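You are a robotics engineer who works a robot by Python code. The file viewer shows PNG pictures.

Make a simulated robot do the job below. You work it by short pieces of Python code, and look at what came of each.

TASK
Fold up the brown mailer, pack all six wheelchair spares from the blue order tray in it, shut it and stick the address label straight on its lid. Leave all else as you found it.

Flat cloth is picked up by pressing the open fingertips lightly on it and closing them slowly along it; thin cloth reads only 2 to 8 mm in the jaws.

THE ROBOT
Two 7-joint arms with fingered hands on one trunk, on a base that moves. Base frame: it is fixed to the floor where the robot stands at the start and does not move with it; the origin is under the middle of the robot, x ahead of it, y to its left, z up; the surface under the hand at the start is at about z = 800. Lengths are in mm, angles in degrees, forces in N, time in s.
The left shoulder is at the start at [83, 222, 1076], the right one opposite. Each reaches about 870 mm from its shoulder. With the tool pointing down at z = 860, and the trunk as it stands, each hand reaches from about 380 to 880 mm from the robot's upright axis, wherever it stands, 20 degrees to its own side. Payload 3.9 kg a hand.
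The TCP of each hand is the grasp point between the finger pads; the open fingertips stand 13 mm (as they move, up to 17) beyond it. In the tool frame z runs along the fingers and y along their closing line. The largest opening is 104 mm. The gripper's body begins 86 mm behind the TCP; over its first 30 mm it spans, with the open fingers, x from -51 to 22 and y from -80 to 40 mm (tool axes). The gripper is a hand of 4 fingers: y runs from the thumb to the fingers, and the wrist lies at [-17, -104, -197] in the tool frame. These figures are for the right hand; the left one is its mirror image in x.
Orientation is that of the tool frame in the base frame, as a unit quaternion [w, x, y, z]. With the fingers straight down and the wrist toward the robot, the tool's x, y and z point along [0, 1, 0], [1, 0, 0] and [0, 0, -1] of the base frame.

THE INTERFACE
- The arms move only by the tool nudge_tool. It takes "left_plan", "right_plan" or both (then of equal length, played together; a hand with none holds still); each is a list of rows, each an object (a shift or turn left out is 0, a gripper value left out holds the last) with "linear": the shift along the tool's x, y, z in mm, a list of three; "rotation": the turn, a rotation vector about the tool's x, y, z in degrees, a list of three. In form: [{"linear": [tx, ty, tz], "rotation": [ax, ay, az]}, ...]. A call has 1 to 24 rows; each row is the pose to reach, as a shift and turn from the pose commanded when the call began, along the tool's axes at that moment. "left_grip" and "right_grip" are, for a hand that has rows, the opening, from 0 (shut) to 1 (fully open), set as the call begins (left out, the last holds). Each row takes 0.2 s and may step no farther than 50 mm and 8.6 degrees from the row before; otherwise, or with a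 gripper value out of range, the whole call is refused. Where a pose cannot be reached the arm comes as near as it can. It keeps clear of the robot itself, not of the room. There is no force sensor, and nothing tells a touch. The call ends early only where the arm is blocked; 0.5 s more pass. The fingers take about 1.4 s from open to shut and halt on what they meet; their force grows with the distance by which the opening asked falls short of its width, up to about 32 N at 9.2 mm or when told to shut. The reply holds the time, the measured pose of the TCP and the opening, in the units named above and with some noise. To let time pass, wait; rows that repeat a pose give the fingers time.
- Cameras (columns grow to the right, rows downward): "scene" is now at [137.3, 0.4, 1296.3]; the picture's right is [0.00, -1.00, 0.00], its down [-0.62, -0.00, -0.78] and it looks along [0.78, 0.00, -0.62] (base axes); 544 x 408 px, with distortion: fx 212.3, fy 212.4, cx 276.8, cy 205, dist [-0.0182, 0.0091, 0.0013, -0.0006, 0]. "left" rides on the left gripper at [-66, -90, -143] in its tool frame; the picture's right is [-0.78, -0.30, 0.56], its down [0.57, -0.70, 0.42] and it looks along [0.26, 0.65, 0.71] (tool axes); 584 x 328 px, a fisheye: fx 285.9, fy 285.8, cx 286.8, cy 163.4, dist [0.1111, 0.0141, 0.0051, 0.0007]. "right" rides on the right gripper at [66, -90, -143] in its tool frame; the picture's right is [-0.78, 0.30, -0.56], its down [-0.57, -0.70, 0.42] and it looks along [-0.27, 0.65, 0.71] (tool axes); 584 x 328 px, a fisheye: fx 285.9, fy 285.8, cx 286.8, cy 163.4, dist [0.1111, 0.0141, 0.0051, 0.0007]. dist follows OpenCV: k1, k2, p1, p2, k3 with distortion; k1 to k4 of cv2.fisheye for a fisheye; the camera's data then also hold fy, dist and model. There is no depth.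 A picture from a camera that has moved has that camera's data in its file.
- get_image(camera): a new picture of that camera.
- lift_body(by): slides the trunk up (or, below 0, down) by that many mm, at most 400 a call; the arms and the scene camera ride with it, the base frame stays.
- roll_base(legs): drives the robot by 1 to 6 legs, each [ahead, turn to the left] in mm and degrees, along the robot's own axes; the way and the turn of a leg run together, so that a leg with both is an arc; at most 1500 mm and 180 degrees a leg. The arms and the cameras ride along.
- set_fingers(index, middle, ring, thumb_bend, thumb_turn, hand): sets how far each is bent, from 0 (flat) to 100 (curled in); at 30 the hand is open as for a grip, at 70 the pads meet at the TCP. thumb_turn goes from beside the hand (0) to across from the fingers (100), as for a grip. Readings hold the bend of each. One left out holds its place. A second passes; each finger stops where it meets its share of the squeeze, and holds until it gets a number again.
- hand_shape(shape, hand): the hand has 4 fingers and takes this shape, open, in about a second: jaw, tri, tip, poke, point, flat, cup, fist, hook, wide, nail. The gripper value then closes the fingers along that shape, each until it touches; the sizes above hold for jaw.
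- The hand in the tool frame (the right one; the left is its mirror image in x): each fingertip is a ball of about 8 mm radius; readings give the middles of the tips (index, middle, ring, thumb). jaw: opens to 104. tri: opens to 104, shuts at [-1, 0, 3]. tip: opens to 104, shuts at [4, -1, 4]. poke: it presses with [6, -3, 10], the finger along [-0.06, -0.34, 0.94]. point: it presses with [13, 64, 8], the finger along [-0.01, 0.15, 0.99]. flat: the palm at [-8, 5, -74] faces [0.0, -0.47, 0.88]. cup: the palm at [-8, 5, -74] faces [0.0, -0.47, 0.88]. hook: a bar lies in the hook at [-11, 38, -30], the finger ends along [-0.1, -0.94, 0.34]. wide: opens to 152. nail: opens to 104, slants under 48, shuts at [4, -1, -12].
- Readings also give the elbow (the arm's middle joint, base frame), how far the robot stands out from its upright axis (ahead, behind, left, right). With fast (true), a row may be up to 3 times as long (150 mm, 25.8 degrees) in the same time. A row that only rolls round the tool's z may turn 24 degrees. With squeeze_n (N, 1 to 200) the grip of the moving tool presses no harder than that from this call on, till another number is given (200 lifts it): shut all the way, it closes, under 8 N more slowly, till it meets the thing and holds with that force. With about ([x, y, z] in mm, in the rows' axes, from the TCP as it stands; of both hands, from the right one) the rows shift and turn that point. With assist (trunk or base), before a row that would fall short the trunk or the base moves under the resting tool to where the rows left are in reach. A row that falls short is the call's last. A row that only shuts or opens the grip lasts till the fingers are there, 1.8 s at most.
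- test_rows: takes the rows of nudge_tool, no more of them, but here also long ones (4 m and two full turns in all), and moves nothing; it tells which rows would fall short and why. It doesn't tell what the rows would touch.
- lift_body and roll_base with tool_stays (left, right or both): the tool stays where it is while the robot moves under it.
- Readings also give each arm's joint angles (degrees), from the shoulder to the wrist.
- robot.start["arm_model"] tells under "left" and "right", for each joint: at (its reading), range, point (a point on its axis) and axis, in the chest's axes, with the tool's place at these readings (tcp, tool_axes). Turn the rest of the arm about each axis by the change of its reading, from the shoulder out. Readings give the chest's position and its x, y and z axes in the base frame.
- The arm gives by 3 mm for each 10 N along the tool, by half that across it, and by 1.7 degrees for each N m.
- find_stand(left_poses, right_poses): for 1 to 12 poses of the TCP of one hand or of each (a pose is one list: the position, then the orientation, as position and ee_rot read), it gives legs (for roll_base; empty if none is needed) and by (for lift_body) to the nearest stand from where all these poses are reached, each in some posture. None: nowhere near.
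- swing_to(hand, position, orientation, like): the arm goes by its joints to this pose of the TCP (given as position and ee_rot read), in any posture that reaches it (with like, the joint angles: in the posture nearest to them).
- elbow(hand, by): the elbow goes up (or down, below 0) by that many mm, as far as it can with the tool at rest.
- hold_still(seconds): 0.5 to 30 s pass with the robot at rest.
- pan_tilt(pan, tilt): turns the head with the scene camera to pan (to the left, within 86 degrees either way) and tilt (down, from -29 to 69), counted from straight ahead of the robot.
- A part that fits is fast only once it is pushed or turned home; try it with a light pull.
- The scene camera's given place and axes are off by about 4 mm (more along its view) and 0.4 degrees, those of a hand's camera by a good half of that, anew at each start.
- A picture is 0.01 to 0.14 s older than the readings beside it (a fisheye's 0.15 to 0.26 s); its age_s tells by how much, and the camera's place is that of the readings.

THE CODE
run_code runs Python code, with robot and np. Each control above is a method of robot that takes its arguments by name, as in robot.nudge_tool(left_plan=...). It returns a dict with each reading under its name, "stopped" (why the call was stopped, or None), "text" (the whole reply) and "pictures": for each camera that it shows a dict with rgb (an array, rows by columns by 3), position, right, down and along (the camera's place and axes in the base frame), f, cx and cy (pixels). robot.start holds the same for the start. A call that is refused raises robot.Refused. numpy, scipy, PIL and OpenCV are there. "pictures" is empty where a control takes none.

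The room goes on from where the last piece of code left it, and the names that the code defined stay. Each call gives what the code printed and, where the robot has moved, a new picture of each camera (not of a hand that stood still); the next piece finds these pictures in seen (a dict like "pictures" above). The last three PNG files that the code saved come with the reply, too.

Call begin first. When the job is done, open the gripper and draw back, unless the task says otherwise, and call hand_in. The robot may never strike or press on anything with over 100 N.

Request:
begin()

```text
The code runs in /workdir/runs/start0.
t: 0.0
left_position: [476.2, 168.3, 993.1]
left_ee_rot: [0.0, 0.707, 0.707, 0.0]
left_grip_width: 103.7
left_shape: jaw
left_bend: [30.0, 30.0, 30.0, 30.0, 98.0]
left_fingertips: [[-12.1, 59.6, 2.9], [10.8, 60.1, 3.8], [35.0, 60.0, -0.2], [0.2, -59.8, 0.8]]
left_joint angles: [37.8, 48.6, -16.1, 141.3, 48.4, -115.1, 58.6]
left_elbow: [260.4, 408.7, 948.3]
right_position: [542.7, -266.7, 1047.5]
right_ee_rot: [0.0, 0.707, 0.707, 0.001]
right_grip_width: 103.5
right_shape: jaw
right_bend: [30.0, 30.0, 30.0, 30.0, 98.0]
right_fingertips: [[11.9, 58.6, 2.8], [-10.5, 60.4, 4.1], [-35.1, 58.8, -0.2], [0.3, -59.6, 1.0]]
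right_joint angles: [41.8, 47.1, -1.8, 122.7, 49.7, -115.1, 37.1]
right_elbow: [273.9, -409.6, 958.6]
trunk travel left (down, up): [-525.0, 415.0]
robot x, y, heading: [0.7, -1.0, 0.0]
stands out: [621.0, 235.0, 489.0, 487.0]
chest position: [-0.1, 0.5, 1073.0]
chest axes: [[1.0, 0.0, -0.0002], [0.0, 1.0, 0.0], [0.0002, 0.0, 1.0]]
head pan, tilt: [0.2, 38.3]
at 0 s; pictures: scene, right, left
```

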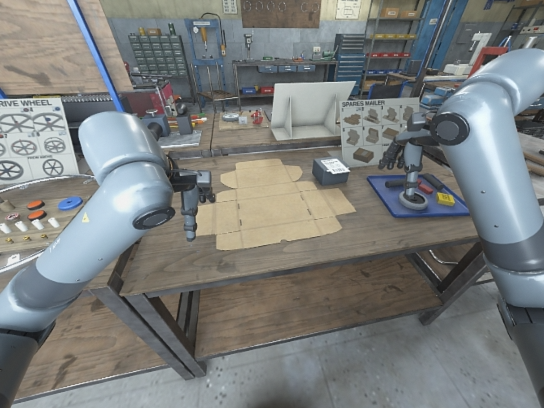

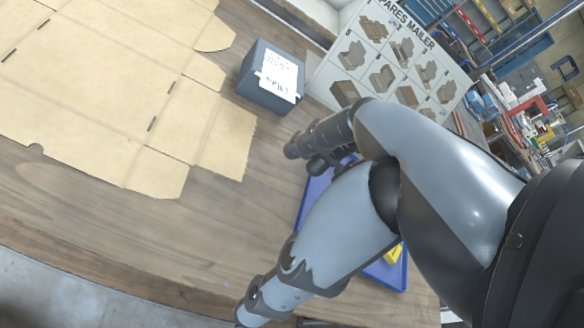

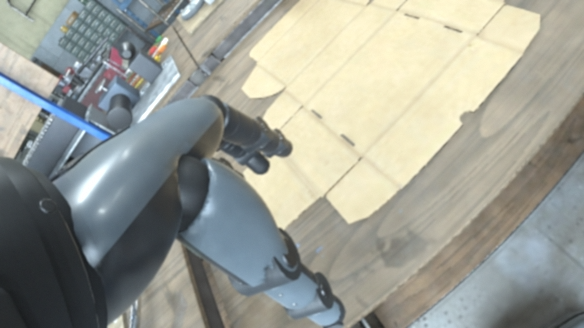

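```python
import numpy as np, cv2, os
from PIL import Image
print(robot.start.keys())
print(robot.start['text'])
for k,v in robot.start['pictures'].items():
    print(k,{a:b for a,b in v.items() if a!='rgb'})
print(robot.start['arm_model'])
def up(img,name,s=3,box=None):
    if box: img=img[box[1]:box[3],box[0]:box[2]]
    Image.fromarray(cv2.resize(img,None,fx=s,fy=s,interpolation=cv2.INTER_CUBIC)).save(name)
P=robot.start['pictures']
up(P['scene']['rgb'],'a.png',4,(160,70,490,270))
up(P['right']['rgb'],'b.png',3)
print(os.listdir('.'))
```

```text
dict_keys(['stopped', 'text', 't', 'left_position', 'left_ee_rot', 'left_grip_width', 'left_shape', 'left_bend', 'left_fingertips', 'left_joint angles', 'left_elbow', 'right_position', 'right_ee_rot', 'right_grip_width', 'right_shape', 'right_bend', 'right_fingertips', 'right_joint angles', 'right_elbow', 'trunk travel left (down, up)', 'robot x, y, heading', 'stands out', 'chest position', 'chest axes', 'head pan, tilt', 'pictures', 'arm_model'])
t: 0.0
left_position: [476.2, 168.3, 993.1]
left_ee_rot: [0.0, 0.707, 0.707, 0.0]
left_grip_width: 103.7
left_shape: jaw
left_bend: [30.0, 30.0, 30.0, 30.0, 98.0]
left_fingertips: [[-12.1, 59.6, 2.9], [10.8, 60.1, 3.8], [35.0, 60.0, -0.2], [0.2, -59.8, 0.8]]
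left_joint angles: [37.8, 48.6, -16.1, 141.3, 48.4, -115.1, 58.6]
left_elbow: [260.4, 408.7, 948.3]
right_position: [542.7, -266.7, 1047.5]
right_ee_rot: [0.0, 0.707, 0.707, 0.001]
right_grip_width: 103.5
right_shape: jaw
right_bend: [30.0, 30.0, 30.0, 30.0, 98.0]
right_fingertips: [[11.9, 58.6, 2.8], [-10.5, 60.4, 4.1], [-35.1, 58.8, -0.2], [0.3, -59.6, 1.0]]
right_joint angles: [41.8, 47.1, -1.8, 122.7, 49.7, -115.1, 37.1]
right_elbow: [273.9, -409.6, 958.6]
trunk travel left (down, up): [-525.0, 415.0]
robot x, y, heading: [0.7, -1.0, 0.0]
stands out: [621.0, 235.0, 489.0, 487.0]
chest position: [-0.1, 0.5, 1073.0]
chest axes: [[1.0, 0.0, -0.0002], [0.0, 1.0, 0.0], [0.0002, 0.0, 1.0]]
head pan, tilt: [0.2, 38.3]
scene {'position': array([1.3730e+02, 4.0000e-01, 1.2963e+03]), 'right': array([ 0.0042, -1.    ,  0.    ]), 'down': array([-0.6205, -0.0026, -0.7842]), 'along': array([ 0.7842,  0.0033, -0.6205]), 'f': 212.3, 'cx': 276.8, 'cy': 205.0, 'fy': 212.4, 'dist': array([-0.0182,  0.0091,  0.0013, -0.0006,  0.    ]), 'model': 'radial', 'age_s': 0.131}
right {'position': array([ 453.2, -201. , 1191.9]), 'right': array([ 0.2958, -0.7769,  0.5559]), 'down': array([-0.7019, -0.5715, -0.4251]), 'along': array([ 0.6478, -0.2644, -0.7144]), 'f': 285.9, 'cx': 286.8, 'cy': 163.4, 'fy': 285.8, 'dist': array([0.1111, 0.0141, 0.0051, 0.0007]), 'model': 'fisheye', 'age_s': 0.241}
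left {'position': array([ 386.4,  103.5, 1135.3]), 'right': array([-0.2948, -0.7755, -0.5582]), 'down': array([-0.7014,  0.5724, -0.4248]), 'along': array([ 0.649 ,  0.2662, -0.7127]), 'f': 285.9, 'cx': 286.8, 'cy': 163.4, 'fy': 285.8, 'dist': array([0.1111, 0.0141, 0.0051, 0.0007]), 'model': 'fisheye', 'age_s': 0.173}
{'left': {'at': [37.78, 48.59, -16.11, 141.35, 48.45, -115.1, 58.64], 'range': [[-66.0, 170.0], [-23.0, 147.0], [-147.0, 147.0], [2.0, 144.0], [-164.0, 164.0], [-115.0, 115.0], [-172.0, 172.0]], 'point': [[69.8, 153.6, 0.1], [82.4, 221.8, 4.2], [127.8, 282.3, -38.3], [258.9, 412.5, -126.2], [301.6, 332.6, -58.5], [371.6, 185.4, 117.4], [404.7, 185.4, 73.5]], 'axis': [[0.0, -0.9553, -0.2955], [0.7902, -0.1811, 0.5855], [-0.523, -0.6971, 0.4904], [0.0876, -0.6163, -0.7827], [-0.1211, 0.7733, -0.6224], [-0.6819, -0.5205, -0.514], [-0.6019, 0.0, 0.7986]], 'slides': [False, False, False, False, False, False, False], 'tcp': [476.1, 168.6, -79.2], 'tool_axes': [[0.0, 1.0, 0.0], [1.0, 0.0, 0.0001], [0.0001, 0.0, -1.0]]}, 'right': {'at': [41.84, 47.13, -1.8, 122.75, 49.65, -115.09, 37.06], 'range': [[-66.0, 170.0], [-23.0, 147.0], [-147.0, 147.0], [2.0, 144.0], [-164.0, 164.0], [-115.0, 115.0], [-172.0, 172.0]], 'point': [[69.8, -153.5, 0.1], [83.5, -221.5, 5.1], [133.7, -279.4, -35.6], [273.2, -408.0, -112.2], [335.0, -361.7, -29.6], [439.3, -284.3, 172.0], [472.4, -284.3, 128.0]], 'axis': [[0.0, -0.9553, 0.2955], [-0.7449, -0.1971, -0.6374], [0.5781, -0.6676, -0.4691], [-0.3095, -0.7114, 0.631], [0.3223, 0.5458, 0.7735], [0.4814, -0.798, 0.3625], [0.6015, -0.0001, -0.7989]], 'slides': [False, False, False, False, False, False, False], 'tcp': [543.7, -267.5, -24.6], 'tool_axes': [[0.0001, 1.0, 0.0], [1.0, -0.0001, -0.0004], [-0.0004, 0.0, -1.0]]}}
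['now.json', '.link', '.new', 'a.png', '.mark', '.shown', 'printed.txt', 'pics', 'b.png']
at 0 s; pictures: a.png, b.png
```

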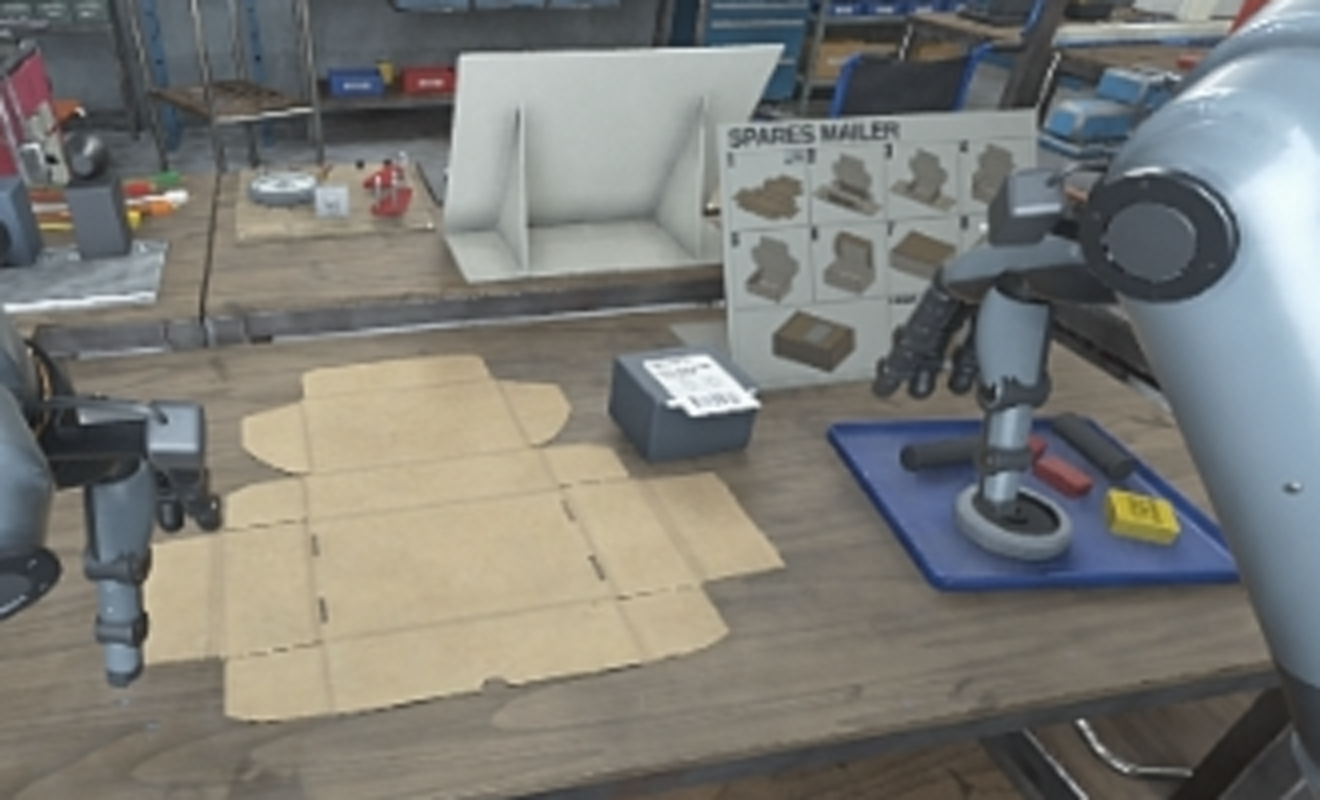

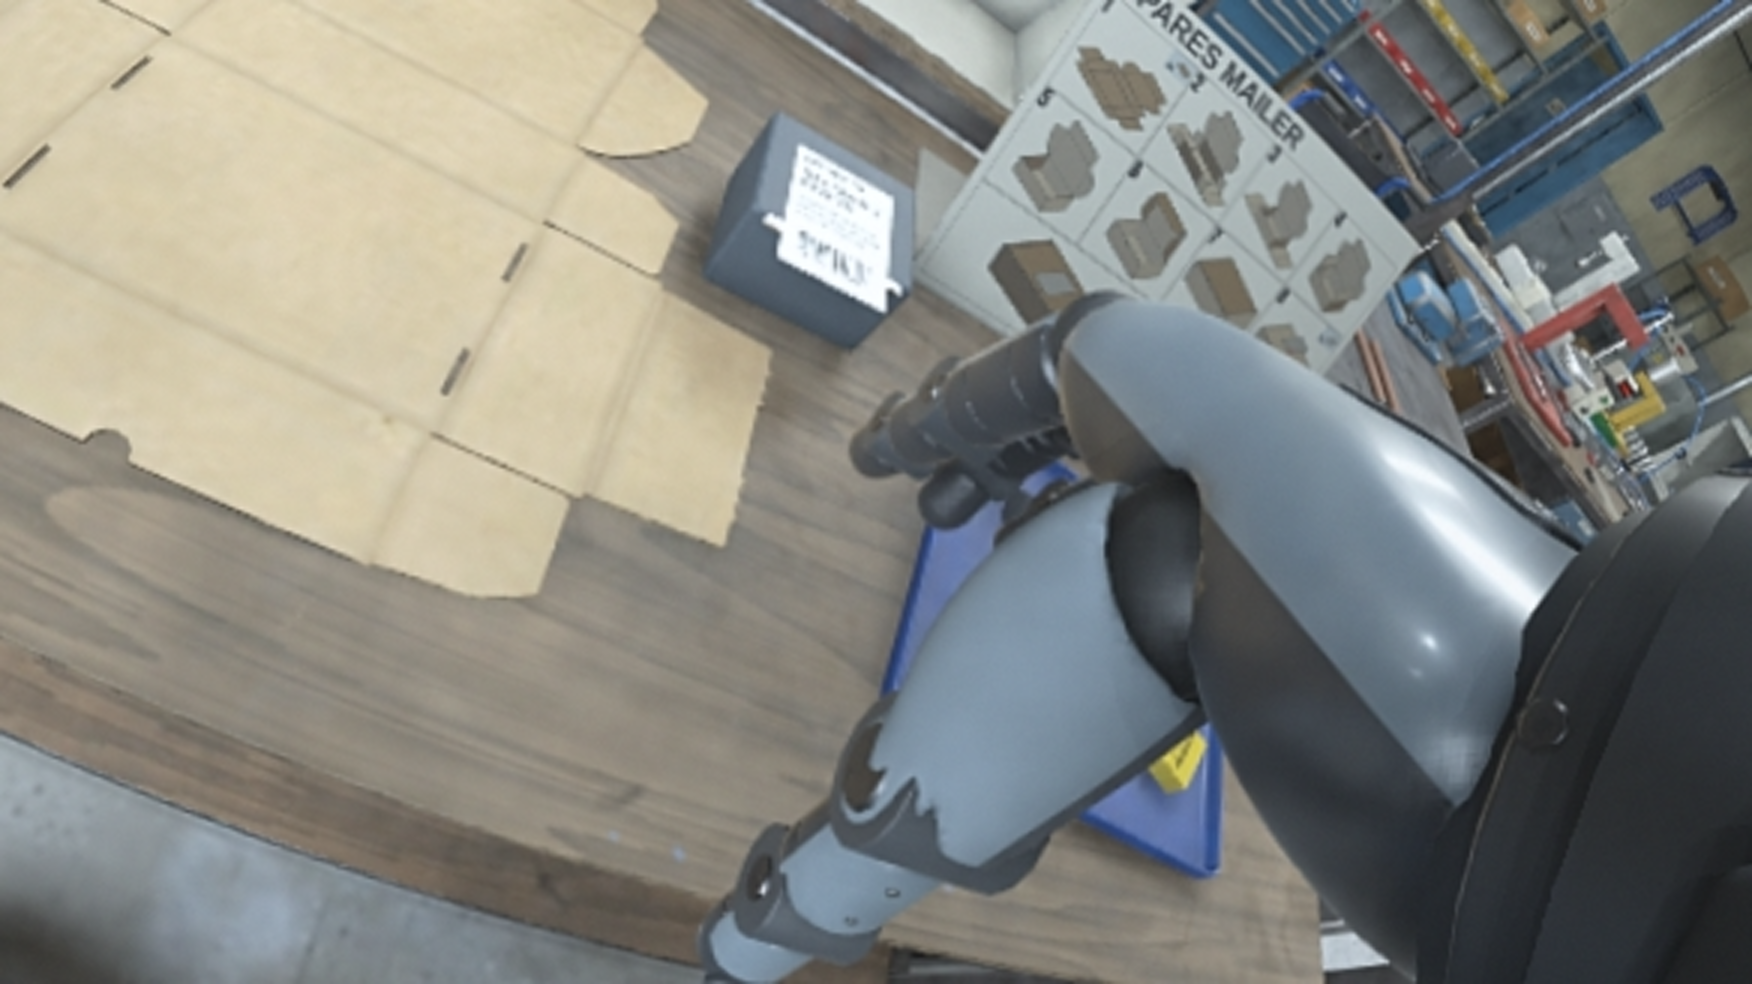

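```python
import time
lib = r'''
import numpy as np, cv2
from PIL import Image, ImageDraw
from scipy.spatial.transform import Rotation as Rot, Slerp
np.set_printoptions(precision=1, suppress=True, linewidth=160)
def up(img,name,s=3,box=None):
    if isinstance(img,dict): img=img['rgb']
    if box: img=img[box[1]:box[3],box[0]:box[2]]
    Image.fromarray(cv2.resize(img,None,fx=s,fy=s,interpolation=cv2.INTER_CUBIC)).save(name)
def camR(c): return np.array([c['right'],c['down'],c['along']],float)
def proj(c,P):
    P=np.asarray(P,float); sh=P.shape[:-1]
    X=(P.reshape(-1,3)-c['position'])@camR(c).T
    d=c['dist']
    if c['model']=='fisheye':
        r=np.hypot(X[:,0],X[:,1]); th=np.arctan2(r,X[:,2])
        td=th*(1+d[0]*th**2+d[1]*th**4+d[2]*th**6+d[3]*th**8)
        s=td/np.maximum(r,1e-9); x=X[:,0]*s; y=X[:,1]*s
    else:
        z=np.where(X[:,2]>1e-3,X[:,2],1e-3)
        a=X[:,0]/z; b=X[:,1]/z; r2=a*a+b*b
        k=1+d[0]*r2+d[1]*r2**2+d[4]*r2**3
        x=a*k+2*d[2]*a*b+d[3]*(r2+2*a*a); y=b*k+d[2]*(r2+2*b*b)+2*d[3]*a*b
    return np.stack([c['f']*x+c['cx'],c['fy']*y+c['cy']],-1).reshape(sh+(2,))
def ray(c,uv):
    uv=np.asarray(uv,float).reshape(-1,2)
    x=(uv[:,0]-c['cx'])/c['f']; y=(uv[:,1]-c['cy'])/c['fy']; d=c['dist']
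    if c['model']=='fisheye':
        td=np.hypot(x,y); th=td.copy()
        for i in range(30):
            f=th*(1+d[0]*th**2+d[1]*th**4+d[2]*th**6+d[3]*th**8)-td
            th-=f/(1+3*d[0]*th**2+5*d[1]*th**4+7*d[2]*th**6+9*d[3]*th**8)
        s=np.sin(th)/np.maximum(td,1e-9); v=np.stack([x*s,y*s,np.cos(th)],-1)
    else:
        a,b=x.copy(),y.copy()
        for i in range(30):
            r2=a*a+b*b; k=1+d[0]*r2+d[1]*r2**2+d[4]*r2**3
            a=(x-2*d[2]*a*b-d[3]*(r2+2*a*a))/k; b=(y-d[2]*(r2+2*b*b)-2*d[3]*a*b)/k
        v=np.stack([a,b,np.ones_like(a)],-1); v/=np.linalg.norm(v,axis=1)[:,None]
    return v@camR(c)
def onz(c,uv,z):
    v=ray(c,uv); t=(z-c['position'][2])/v[:,2]
    return (c['position']+v*t[:,None]).squeeze()
def onplane(c,uv,p0,n):
    v=ray(c,uv); t=((np.array(p0)-c['position'])@n)/(v@n)
    return (c['position']+v*t[:,None]).squeeze()
def tri(*obs):
    A=np.zeros((3,3)); b=np.zeros(3); L=[]
    for c,uv in obs:
        v=ray(c,uv)[0]; M=np.eye(3)-np.outer(v,v); A+=M; b+=M@c['position']; L.append((M,c['position']))
    p=np.linalg.solve(A,b)
    return p,[round(float(np.linalg.norm(M@(p-o))),1) for M,o in L]
def warp(c,P):
    uv=proj(c,P).astype(np.float32)
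    return cv2.remap(c['rgb'],uv[...,0],uv[...,1],cv2.INTER_CUBIC)
def virt(c,target,name=None,f=900,w=1100,h=800,upv=(0,0,1)):
    a=np.array(target,float)-c['position']; a/=np.linalg.norm(a)
    r=np.cross(a,upv); r/=np.linalg.norm(r); d=np.cross(a,r)
    U,V=np.meshgrid(np.arange(w)-w/2,np.arange(h)-h/2)
    P=c['position']+100*(a+U[...,None]/f*r+V[...,None]/f*d)
    im=warp(c,P)
    if name: Image.fromarray(im).save(name)
    return dict(rgb=im,position=c['position'],right=r,down=d,along=a,f=f,fy=f,cx=w/2,cy=h/2,dist=np.zeros(5),model='radial')
def q2R(q): return Rot.from_quat([q[1],q[2],q[3],q[0]]).as_matrix()
def R2q(R):
    q=Rot.from_matrix(R).as_quat(); return [float(q[3]),float(q[0]),float(q[1]),float(q[2])]
def rot(ax,deg):
    if isinstance(ax,str): ax={'x':[1,0,0],'y':[0,1,0],'z':[0,0,1]}[ax]
    ax=np.array(ax,float); return Rot.from_rotvec(ax/np.linalg.norm(ax)*np.radians(deg)).as_matrix()
R0=np.array([[0,1,0],[1,0,0],[0,0,-1.]])
def top(c,name,z=800,xr=(400,950),yr=(-500,350),s=1.5,grid=50):
    xs=np.arange(xr[1],xr[0],-1/s); ys=np.arange(yr[1],yr[0],-1/s)
    Y,X=np.meshgrid(ys,xs); im=warp(c,np.stack([X,Y,np.full_like(X,z)],-1)).copy()
    if grid:
        for x in range(int(np.ceil(xr[0]/grid)*grid),xr[1],grid):
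            r=int((xr[1]-x)*s); cv2.line(im,(0,r),(12,r),(255,0,0),1); cv2.putText(im,str(x),(14,r+4),0,0.4,(255,0,0),1)
            for y in range(int(np.ceil(yr[0]/grid)*grid),yr[1],grid):
                cv2.drawMarker(im,(int((yr[1]-y)*s),r),(255,0,0),cv2.MARKER_CROSS,5,1)
        for y in range(int(np.ceil(yr[0]/grid)*grid),yr[1],grid):
            cv2.putText(im,str(y),(int((yr[1]-y)*s)-12,12),0,0.4,(255,0,0),1)
    if name: Image.fromarray(im).save(name)
    return im
'''
open('lib.py','w').write(lib); exec(lib)
P=robot.start['pictures']
top(P['scene'],'a.png'); top(P['right'],'b.png'); top(P['left'],'c.png');
```

```text
at 0 s; pictures: a.png, b.png, c.png
```

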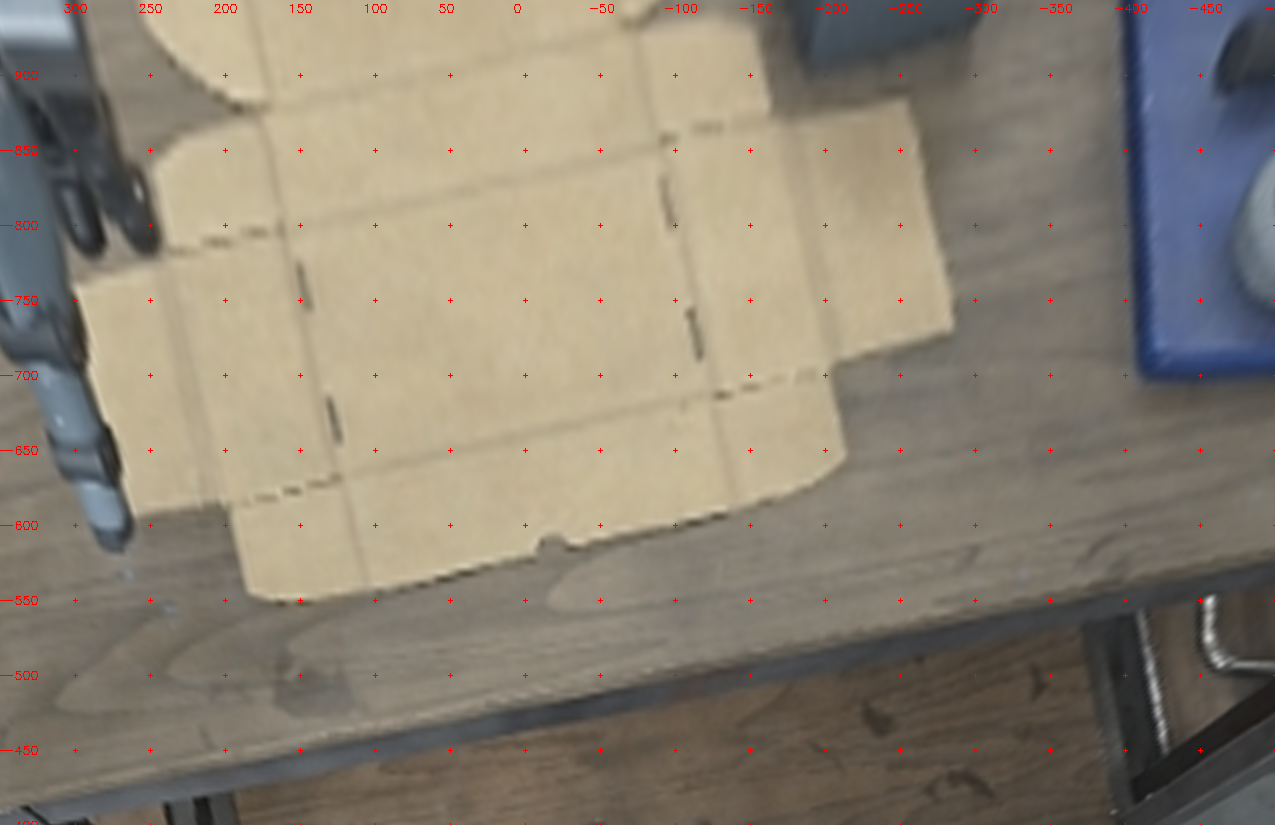

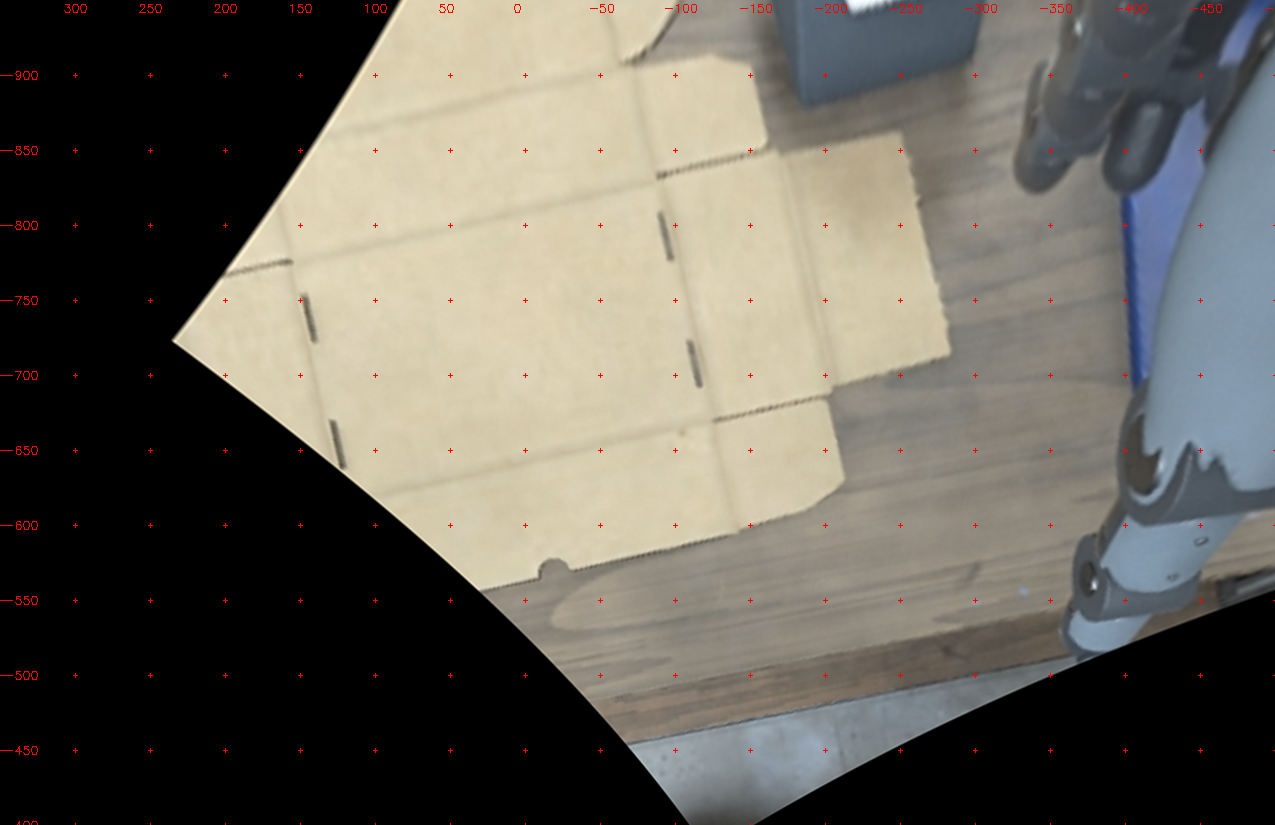

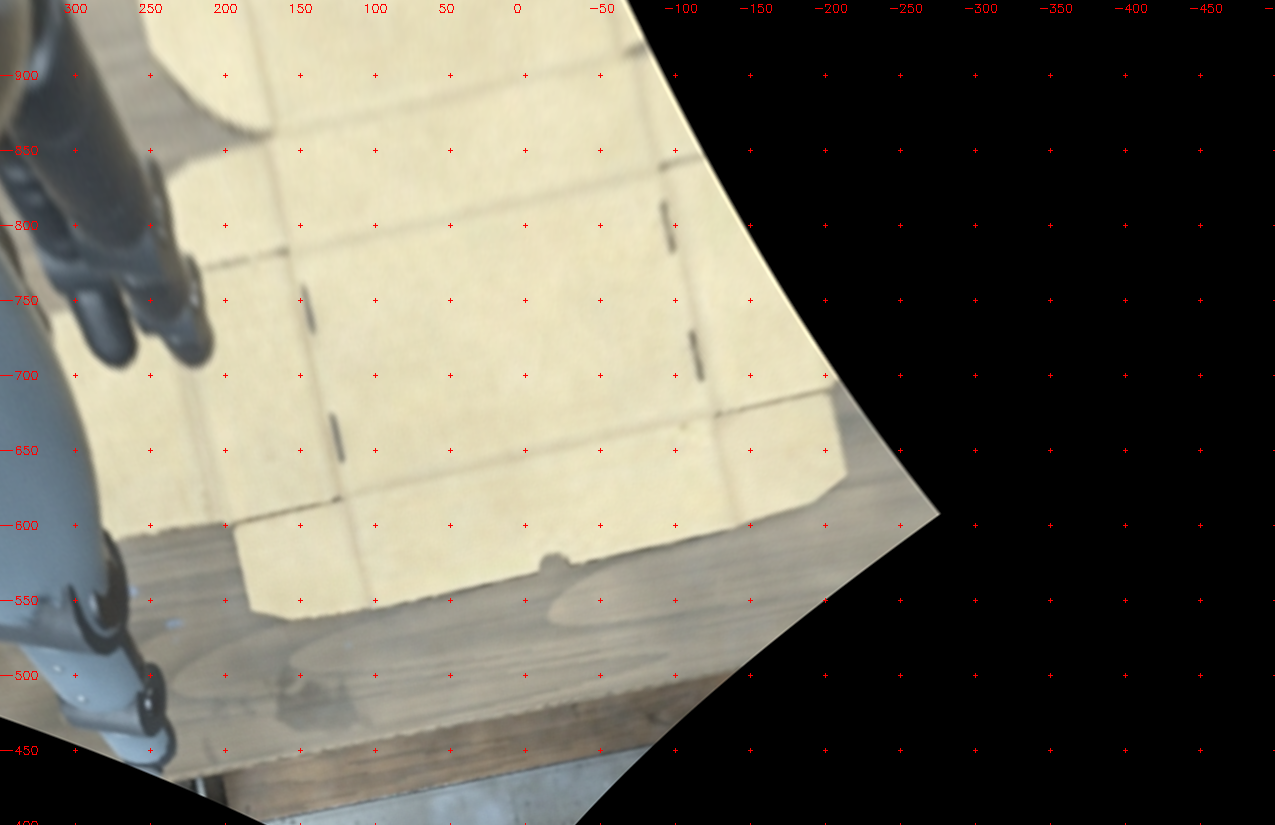

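```python
lib2 = r'''
ST={}; CMD={}
def note(r):
    for k,v in r.items():
        if k not in ('pictures','text'): ST[k]=v
    return r
def meas(h): return np.array(ST[h+'_position'],float), q2R(ST[h+'_ee_rot'])
def sync(h=None):
    for k in ([h] if h else ['left','right']): CMD[k]=meas(k)
def ang(A,B): return np.degrees(np.linalg.norm(Rot.from_matrix(A.T@B).as_rotvec()))
def interp(a,b,n):
    rv=Rot.from_matrix(a[1].T@b[1]).as_rotvec()
    return [(a[0]+(b[0]-a[0])*i/n, a[1]@Rot.from_rotvec(rv*i/n).as_matrix()) for i in range(1,n+1)]
def rows(h,poses):
    p0,Rc=CMD[h]
    return [dict(linear=[float(x) for x in Rc.T@(p-p0)],rotation=[float(x) for x in np.degrees(Rot.from_matrix(Rc.T@R).as_rotvec())]) for p,R in poses]
def rep(h):
    p,R=meas(h); e=p-CMD[h][0]
    return f"{h[0].upper()} p={p} err={e} aerr={ang(R,CMD[h][1]):.1f} w={ST[h+'_grip_width']} j={np.round(ST[h+'_joint angles']).astype(int).tolist()}"
def play(L=None,R=None,quiet=False,**kw):
    pl={k:v for k,v in (('left',L),('right',R)) if v is not None}
    n=max(len(v) for v in pl.values())
    for k in pl: pl[k]=list(pl[k])+[pl[k][-1]]*(n-len(pl[k]))
    i=0
    while i<n:
        a={k+'_plan':rows(k,v[i:i+24]) for k,v in pl.items()}
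        r=note(robot.nudge_tool(**a,**kw))
        kw={k:v for k,v in kw.items() if k in('assist',)}
        for k,v in pl.items(): CMD[k]=v[min(i+24,n)-1]
        if r['stopped']:
            print('STOPPED',r['stopped']); print(r['text'][:600])
            for k in pl: print(rep(k)); sync(k)
            return r
        i+=24
    if not quiet:
        for k in pl: print(rep(k))
    return r
def nsteps(a,b,v,w): return max(1,int(np.ceil(max(np.linalg.norm(b[0]-a[0])/v,ang(a[1],b[1])/w))))
def go(L=None,R=None,v=30,w=7,**kw):
    """L,R: a pose (p,R) or list of poses (waypoints, equal count); R may be None in pose"""
    pl={}
    for k,x in (('left',L),('right',R)):
        if x is None: continue
        if isinstance(x,tuple): x=[x]
        last=CMD[k]; o=[]
        for p,Rm in x:
            last=(last[0] if p is None else np.array(p,float), last[1] if Rm is None else Rm); o.append(last)
        pl[k]=o
    m=max(len(x) for x in pl.values())
    for k in pl: pl[k]=[CMD[k]]+pl[k]+[pl[k][-1]]*(m-len(pl[k]))
    out={k:[] for k in pl}
    for j in range(m):
        n=max(nsteps(pl[k][j],pl[k][j+1],v,w) for k in pl)
        for k in pl: out[k]+=interp(pl[k][j],pl[k][j+1],n)
    return play(out.get('left'),out.get('right'),**kw)
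def test(h,poses):
    if isinstance(poses,tuple): poses=[poses]
    r=robot.test_rows(**{h+'_plan':rows(h,[(np.array(p,float),R) for p,R in poses])})
    return r['text']
def pic(c):
    r=robot.get_image(camera=c); note(r); return r['pictures'][c]
def look(pan,tilt):
    r=note(robot.pan_tilt(pan=pan,tilt=tilt)); return r['pictures'].get('scene') or pic('scene')
def tips(h):
    p,R=meas(h); return p+np.array(ST[h+'_fingertips'])@R.T
'''
open('lib2.py','w').write(lib2); exec(lib2)
note(robot.start); sync()
c1=look(0,69); c2=look(-45,45); c3=look(45,45); c4=look(0,38)
up(c1,'a.png',2); up(c2,'b.png',2); up(c3,'c.png',2)
```

```text
at 6 s; pictures: scene, a.png, b.png, c.png
```

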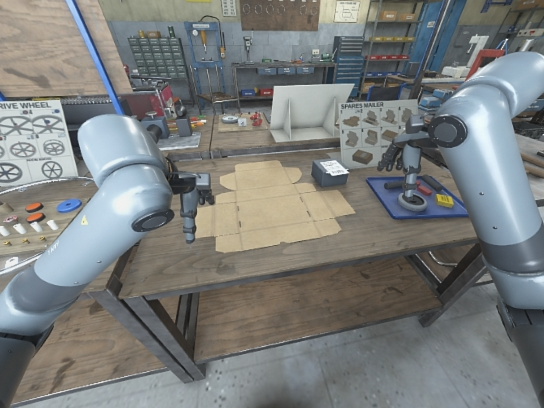

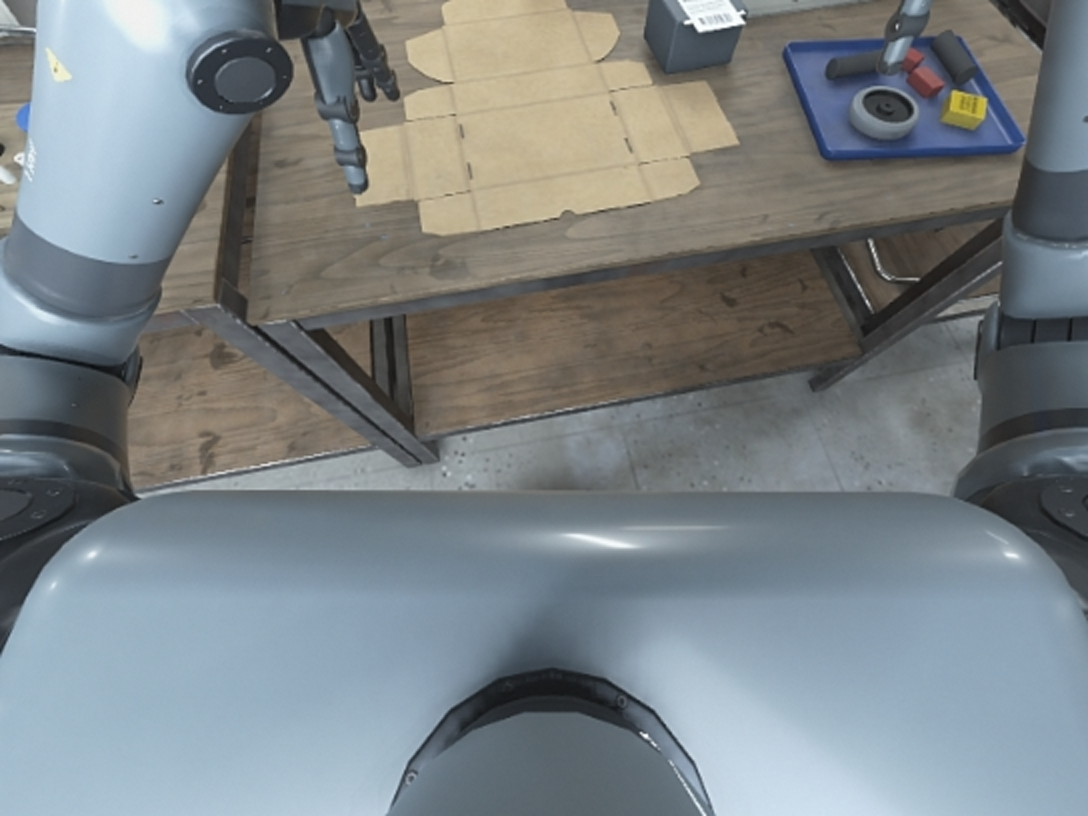

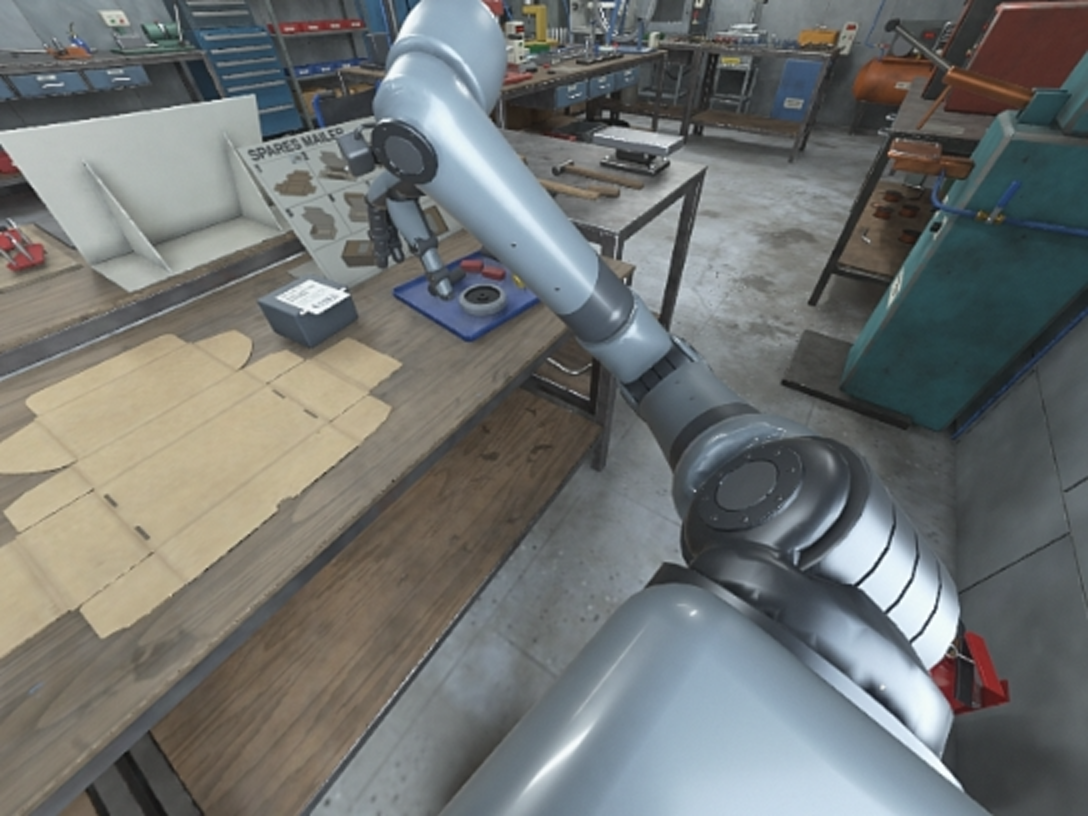

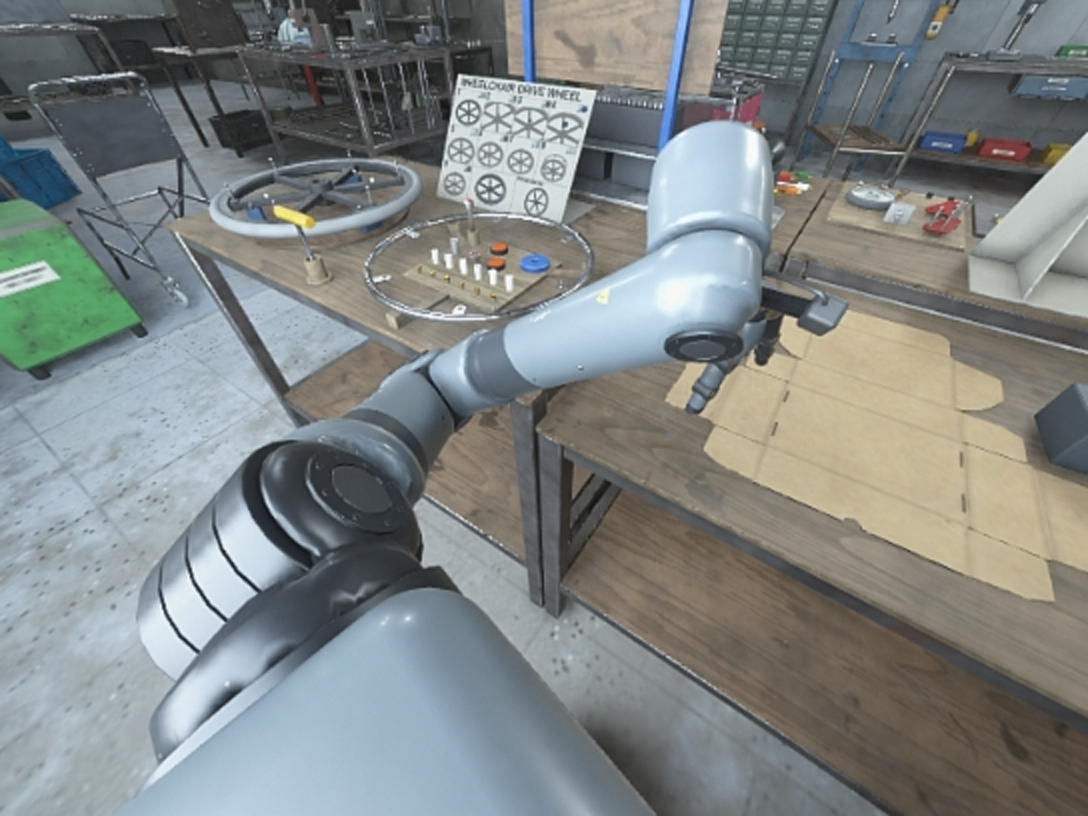

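```python
r=note(robot.lift_body(by=120)); print(r['text'])
tgt=np.array([722,15])-585*np.array([np.cos(np.radians(12.6)),np.sin(np.radians(12.6))]); print(tgt)
a=np.degrees(np.arctan2(tgt[1],tgt[0])); d=np.linalg.norm(tgt); print(a,d)
r=note(robot.roll_base(legs=[[0,float(a)],[float(d),0],[0,float(12.6-a)]])); print(r['text']); sync()
```

```text
t: 8.4
left_position: [475.5, 168.5, 1111.6]
left_ee_rot: [0.0, 0.707, 0.707, 0.0]
left_grip_width: 103.7
left_shape: jaw
left_bend: [30.0, 30.0, 30.0, 30.0, 98.0]
left_fingertips: [[-12.1, 59.6, 2.9], [10.8, 60.1, 3.8], [35.0, 60.0, -0.2], [0.2, -59.8, 0.8]]
left_joint angles: [37.7, 48.6, -16.2, 141.4, 48.4, -115.1, 58.7]
left_elbow: [257.2, 410.9, 1066.7]
right_position: [543.8, -267.4, 1166.6]
right_ee_rot: [-0.001, 0.707, 0.707, 0.0]
right_grip_width: 103.5
right_shape: jaw
right_bend: [30.0, 30.0, 30.0, 30.0, 98.0]
right_fingertips: [[11.9, 58.6, 2.8], [-10.5, 60.4, 4.1], [-35.2, 60.2, -0.3], [0.3, -59.6, 1.0]]
right_joint angles: [41.8, 47.1, -1.8, 122.7, 49.6, -115.1, 37.0]
right_elbow: [274.2, -406.9, 1080.4]
trunk travel left (down, up): [-645.0, 295.0]
robot x, y, heading: [0.7, -1.0, 0.0]
stands out: [622.0, 235.0, 489.0, 487.0]
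chest position: [1.5, 0.0, 1192.5]
chest axes: [[1.0, 0.0, -0.0006], [0.0, 1.0, 0.0], [0.0006, 0.0, 1.0]]
head pan, tilt: [0.0, 37.9]
[ 151.1 -112.6]
-36.69896497167062 188.44007172932507
t: 14.1
left_position: [576.4, 156.6, 1113.3]
left_ee_rot: [-0.001, 0.625, 0.781, 0.0]
left_grip_width: 103.7
left_shape: jaw
left_bend: [30.0, 30.0, 30.0, 30.0, 98.0]
left_fingertips: [[-12.1, 59.6, 2.9], [10.8, 60.1, 3.8], [35.0, 60.0, -0.2], [0.2, -59.8, 0.8]]
left_joint angles: [37.9, 48.5, -16.1, 141.3, 48.5, -115.2, 58.6]
left_elbow: [308.6, 348.1, 1064.3]
right_position: [738.1, -253.7, 1166.5]
right_ee_rot: [-0.001, 0.624, 0.781, -0.001]
right_grip_width: 103.8
right_shape: jaw
right_bend: [30.0, 30.0, 30.0, 30.0, 98.0]
right_fingertips: [[11.9, 58.6, 2.8], [-10.5, 60.4, 4.1], [-35.2, 60.2, -0.3], [0.3, -59.6, 1.0]]
right_joint angles: [41.9, 47.1, -1.8, 122.6, 49.6, -115.1, 37.0]
right_elbow: [502.1, -451.2, 1083.0]
trunk travel left (down, up): [-645.0, 295.0]
robot x, y, heading: [148.0, -115.6, 12.7]
stands out: [622.0, 243.0, 488.0, 487.0]
chest position: [148.3, -113.6, 1191.5]
chest axes: [[0.9755, 0.2201, -0.0002], [-0.2201, 0.9755, 0.0005], [0.0003, -0.0004, 1.0]]
head pan, tilt: [0.0, 37.9]
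at 14 s; pictures: scene, right, left
```

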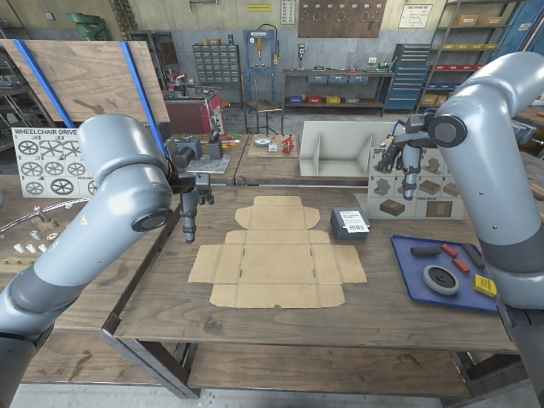

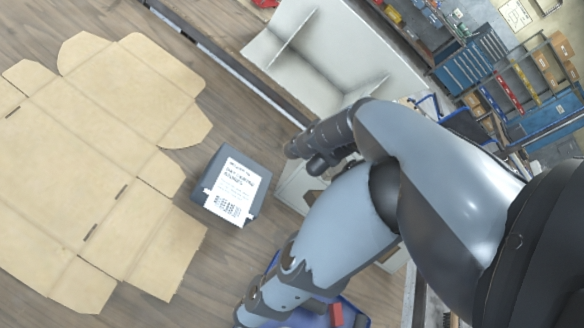

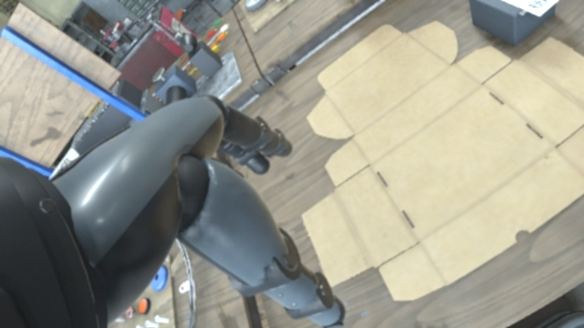

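```python
S1=seen
print(tri((P['scene'],(341,99)),(S1['scene'],(371,148))))
print(tri((P['scene'],(343,166)),(S1['scene'],(367,219))))
print(tri((P['scene'],(418,97)),(P['right'],(474,84))))
lib3=r'''
from scipy.optimize import least_squares
AM=robot.start['arm_model']
def fk_chest(h,q,allp=False):
    m=AM[h]; R=np.eye(3); t=np.zeros(3); pts=[]
    for i in range(7):
        p=np.array(m['point'][i]); pts.append(R@p+t)
        Ri=rot(m['axis'][i],q[i]-m['at'][i])
        t=R@(p-Ri@p)+t; R=R@Ri
    p=R@np.array(m['tcp'])+t; Rt=R@np.array(m['tool_axes']).T
    return (p,Rt,np.array(pts)) if allp else (p,Rt)
def chest(): return np.array(ST['chest position'],float), np.array(ST['chest axes']).T
def ik(h,p,R,q0=None,dz=0,dx=0,reg=0.02):
    c,Rc=chest(); c=c+[0,0,dz]+Rc[:,0]*dx
    pl=Rc.T@(np.array(p)-c); Rl=Rc.T@R
    rg=np.array(AM[h]['range']); 
    q0=np.clip(np.array(ST[h+'_joint angles'] if q0 is None else q0,float),rg[:,0]+.5,rg[:,1]-.5)
    def f(q):
        a,B=fk_chest(h,q)
        return np.r_[a-pl,200*Rot.from_matrix(B.T@Rl).as_rotvec(),reg*(q-q0)]
    s=least_squares(f,q0,bounds=(rg[:,0],rg[:,1]),max_nfev=60)
    e=f(s.x); return s.x, float(np.linalg.norm(e[:6]))
'''
open('lib3.py','w').write(lib3); exec(lib3)
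for h in ['left','right']:
    p,R=fk_chest(h,ST[h+'_joint angles']); c,Rc=chest(); print(c+Rc@p, meas(h)[0])
```

```text
(array([1097.6, -261.3, 1098.8]), [0.9, 0.9])
(array([ 993.4, -296.3,  842.8]), [2.5, 2.5])
(array([1279.6, -695.7, 1066.6]), [7.7, 7.7])
[ 575.7  155.4 1112.8] [ 576.4  156.6 1113.3]
[ 738.1 -255.2 1166.7] [ 738.1 -253.7 1166.5]
at 14 s; pictures: none, as the robot has not moved
```

```python
lib4=r'''
def _camtool(h,c,p,R): return R.T@(c['position']-p), R.T@camR(c).T
CT={h:_camtool(h,robot.start['pictures'][h],np.array(robot.start[h+'_position']),q2R(robot.start[h+'_ee_rot'])) for h in('left','right')}
def lookpose(h,cam,target,roll=0,px=None):
    """tool pose with the camera at cam seeing target at pixel px; roll about the view"""
    if px is None: px=(170,160) if h=='right' else (410,160)
    c=dict(robot.start['pictures'][h]); c.update(right=[1,0,0],down=[0,1,0],along=[0,0,1])
    v=CT[h][1]@ray(c,px)[0]  # in tool
    a=np.array(target,float)-cam; a/=np.linalg.norm(a)
    Rb=rot('z',ST['robot x, y, heading'][2])@R0
    v0=Rb@v; ax=np.cross(v0,a); R=rot(ax,np.degrees(np.arctan2(np.linalg.norm(ax),v0@a)))@Rb
    R=rot(a,roll)@R
    return np.array(cam)-R@CT[h][0], R
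'''
open('lib4.py','w').write(lib4); exec(lib4)
print(CT)
cam=np.array([790,-520,1090.]); tg=np.array([1090,-490,960.])
for roll in [-60,-30,0,30,60]:
    p,R=lookpose('right',cam,tg,roll); q,e=ik('right',p,R); print(roll,p,R[:,2],q,round(e,1))
```

```text
{'left': (array([ -64.8,  -89.8, -142.2]), array([[-0.8,  0.6,  0.3],
       [-0.3, -0.7,  0.6],
       [ 0.6,  0.4,  0.7]])), 'right': (array([  65.9,  -89.3, -144.4]), array([[-0.8, -0.6, -0.3],
       [ 0.3, -0.7,  0.6],
       [-0.6,  0.4,  0.7]]))}
-60 [ 971.9 -529.4 1090.9] [ 0.8 -0.4 -0.5] [ 23.2  59.7   3.   82.6  57.5 -37.4 -61.8] 0.0
-30 [ 965.9 -562.6 1069.4] [ 0.7 -0.3 -0.7] [ 22.7  54.5  10.7  77.9  55.2 -37.7 -40.3] 0.0
0 [ 953.2 -580.3 1035.9] [ 0.6 -0.  -0.8] [ 20.7  48.7  17.1  76.3  49.7 -37.9 -15. ] 0.0
30 [ 937.1 -577.8  999.4] [ 0.6  0.2 -0.8] [ 18.8  40.1  23.9  77.8  40.7 -40.4  11.8] 0.0
60 [ 922.  -555.8  969.7] [ 0.6  0.4 -0.6] [ 18.5  29.2  30.2  82.   30.6 -45.6  38.2] 0.0
at 14 s; pictures: none, as the robot has not moved
```

```python
print(onz(S1['scene'],(463,219),843),onz(S1['scene'],(367,219),843))
cam=np.array([770,-520,1090.])
p,R=lookpose('right',cam,tg,-30)
r=go(R=(p,R))
c=pic('right'); virt(c,tg,'a.png',f=1000,w=1400,h=1000);
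```

```text
[1079.5 -684.4  843. ] [ 991.9 -298.5  843. ]
R p=[ 948.6 -562.8 1073.3] err=[ 2.5  0.7 -0.2] aerr=0.3 w=103.8 j=[16, 58, 10, 84, 54, -34, -34]
at 18 s; pictures: scene, right, a.png
```

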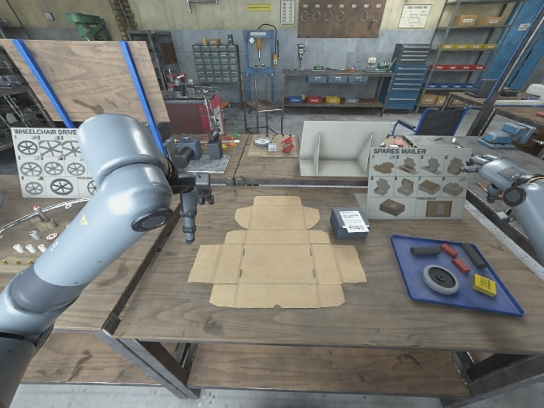

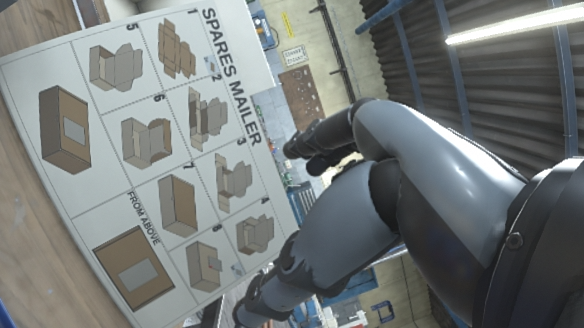

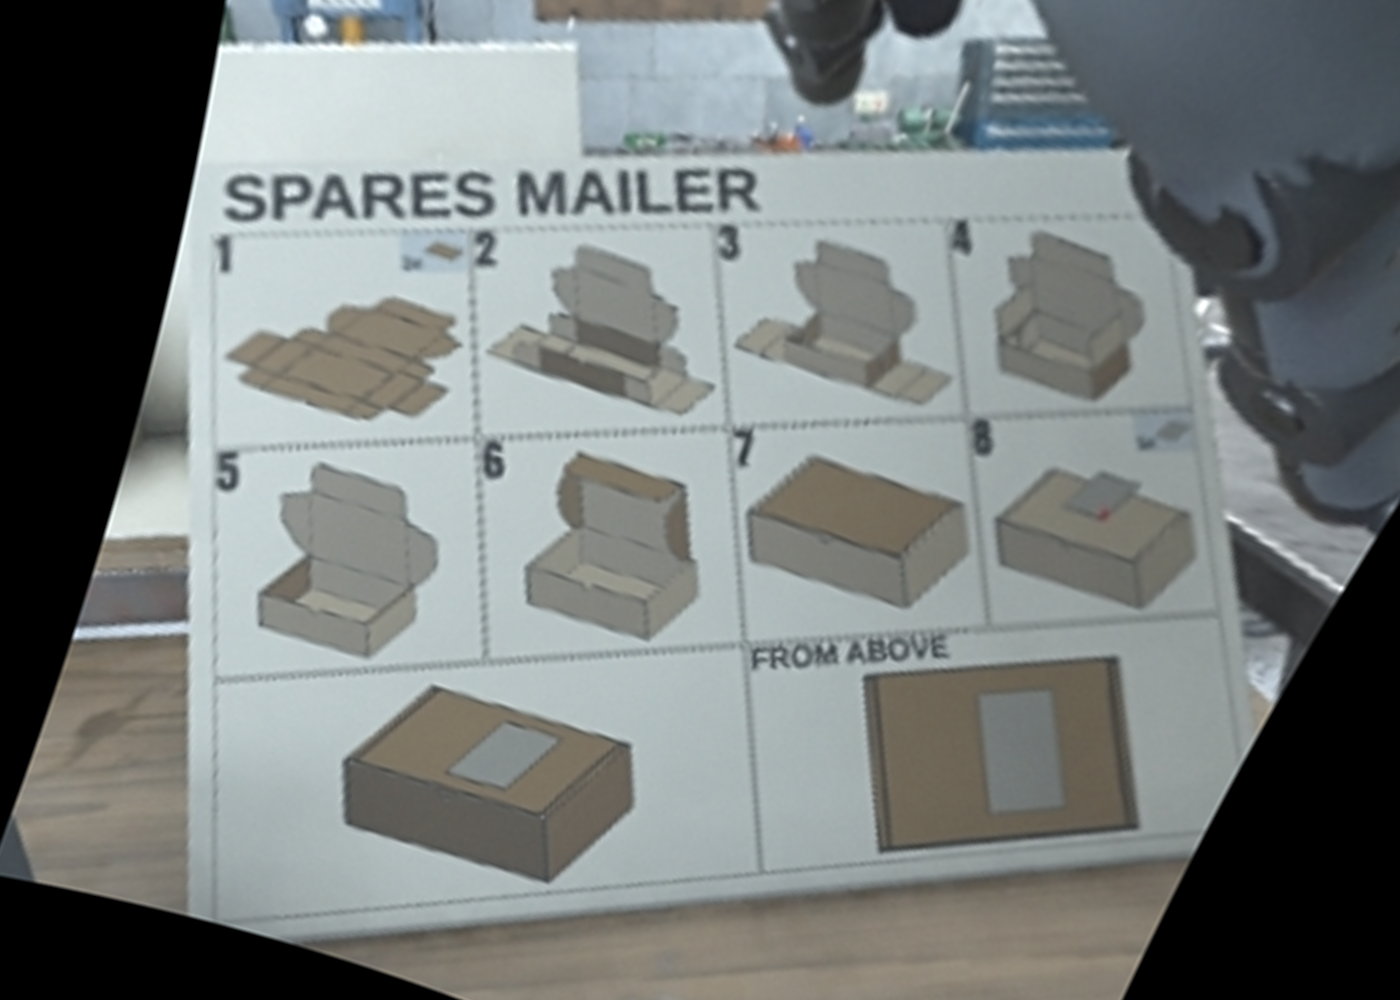

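```python
V={}
cam=np.array([700,-480,1080.]); tg=np.array([820,-540,820.])
p,R=lookpose('right',cam,tg,0); print(p,R[:,2],ik('right',p,R))
for roll in [-40,-20,0,20]:
    p,R=lookpose('right',cam,tg,roll); print(roll,p,R[:,2],ik('right',p,R))
```

```text
[ 781.4 -586.2  956.4] [-0.1 -0.3 -0.9] (array([  2.6,  60.2,  10.5,  99.1,  38.7, -78.2,   6.3]), 0.01013710722869395)
-40 [ 822.5 -555.4  968.3] [ 0.1 -0.6 -0.8] (array([ 12.7,  70. ,  -4.8,  95.4,  50.6, -72.9, -25.7]), 0.005997189314108617)
-20 [ 804.2 -574.5  964.2] [-0.  -0.5 -0.9] (array([  7.1,  66.8,   2.6,  96.6,  45.9, -74.3,  -9.1]), 0.00757830798296887)
0 [ 781.4 -586.2  956.4] [-0.1 -0.3 -0.9] (array([  2.6,  60.2,  10.5,  99.1,  38.7, -78.2,   6.3]), 0.01013710722869395)
20 [ 756.9 -589.3  945.8] [-0.1 -0.2 -1. ] (array([  0.3,  50.7,  17.4, 102.7,  29.7, -83.7,  20.3]), 0.012466109622953839)
at 18 s; pictures: none, as the robot has not moved
```

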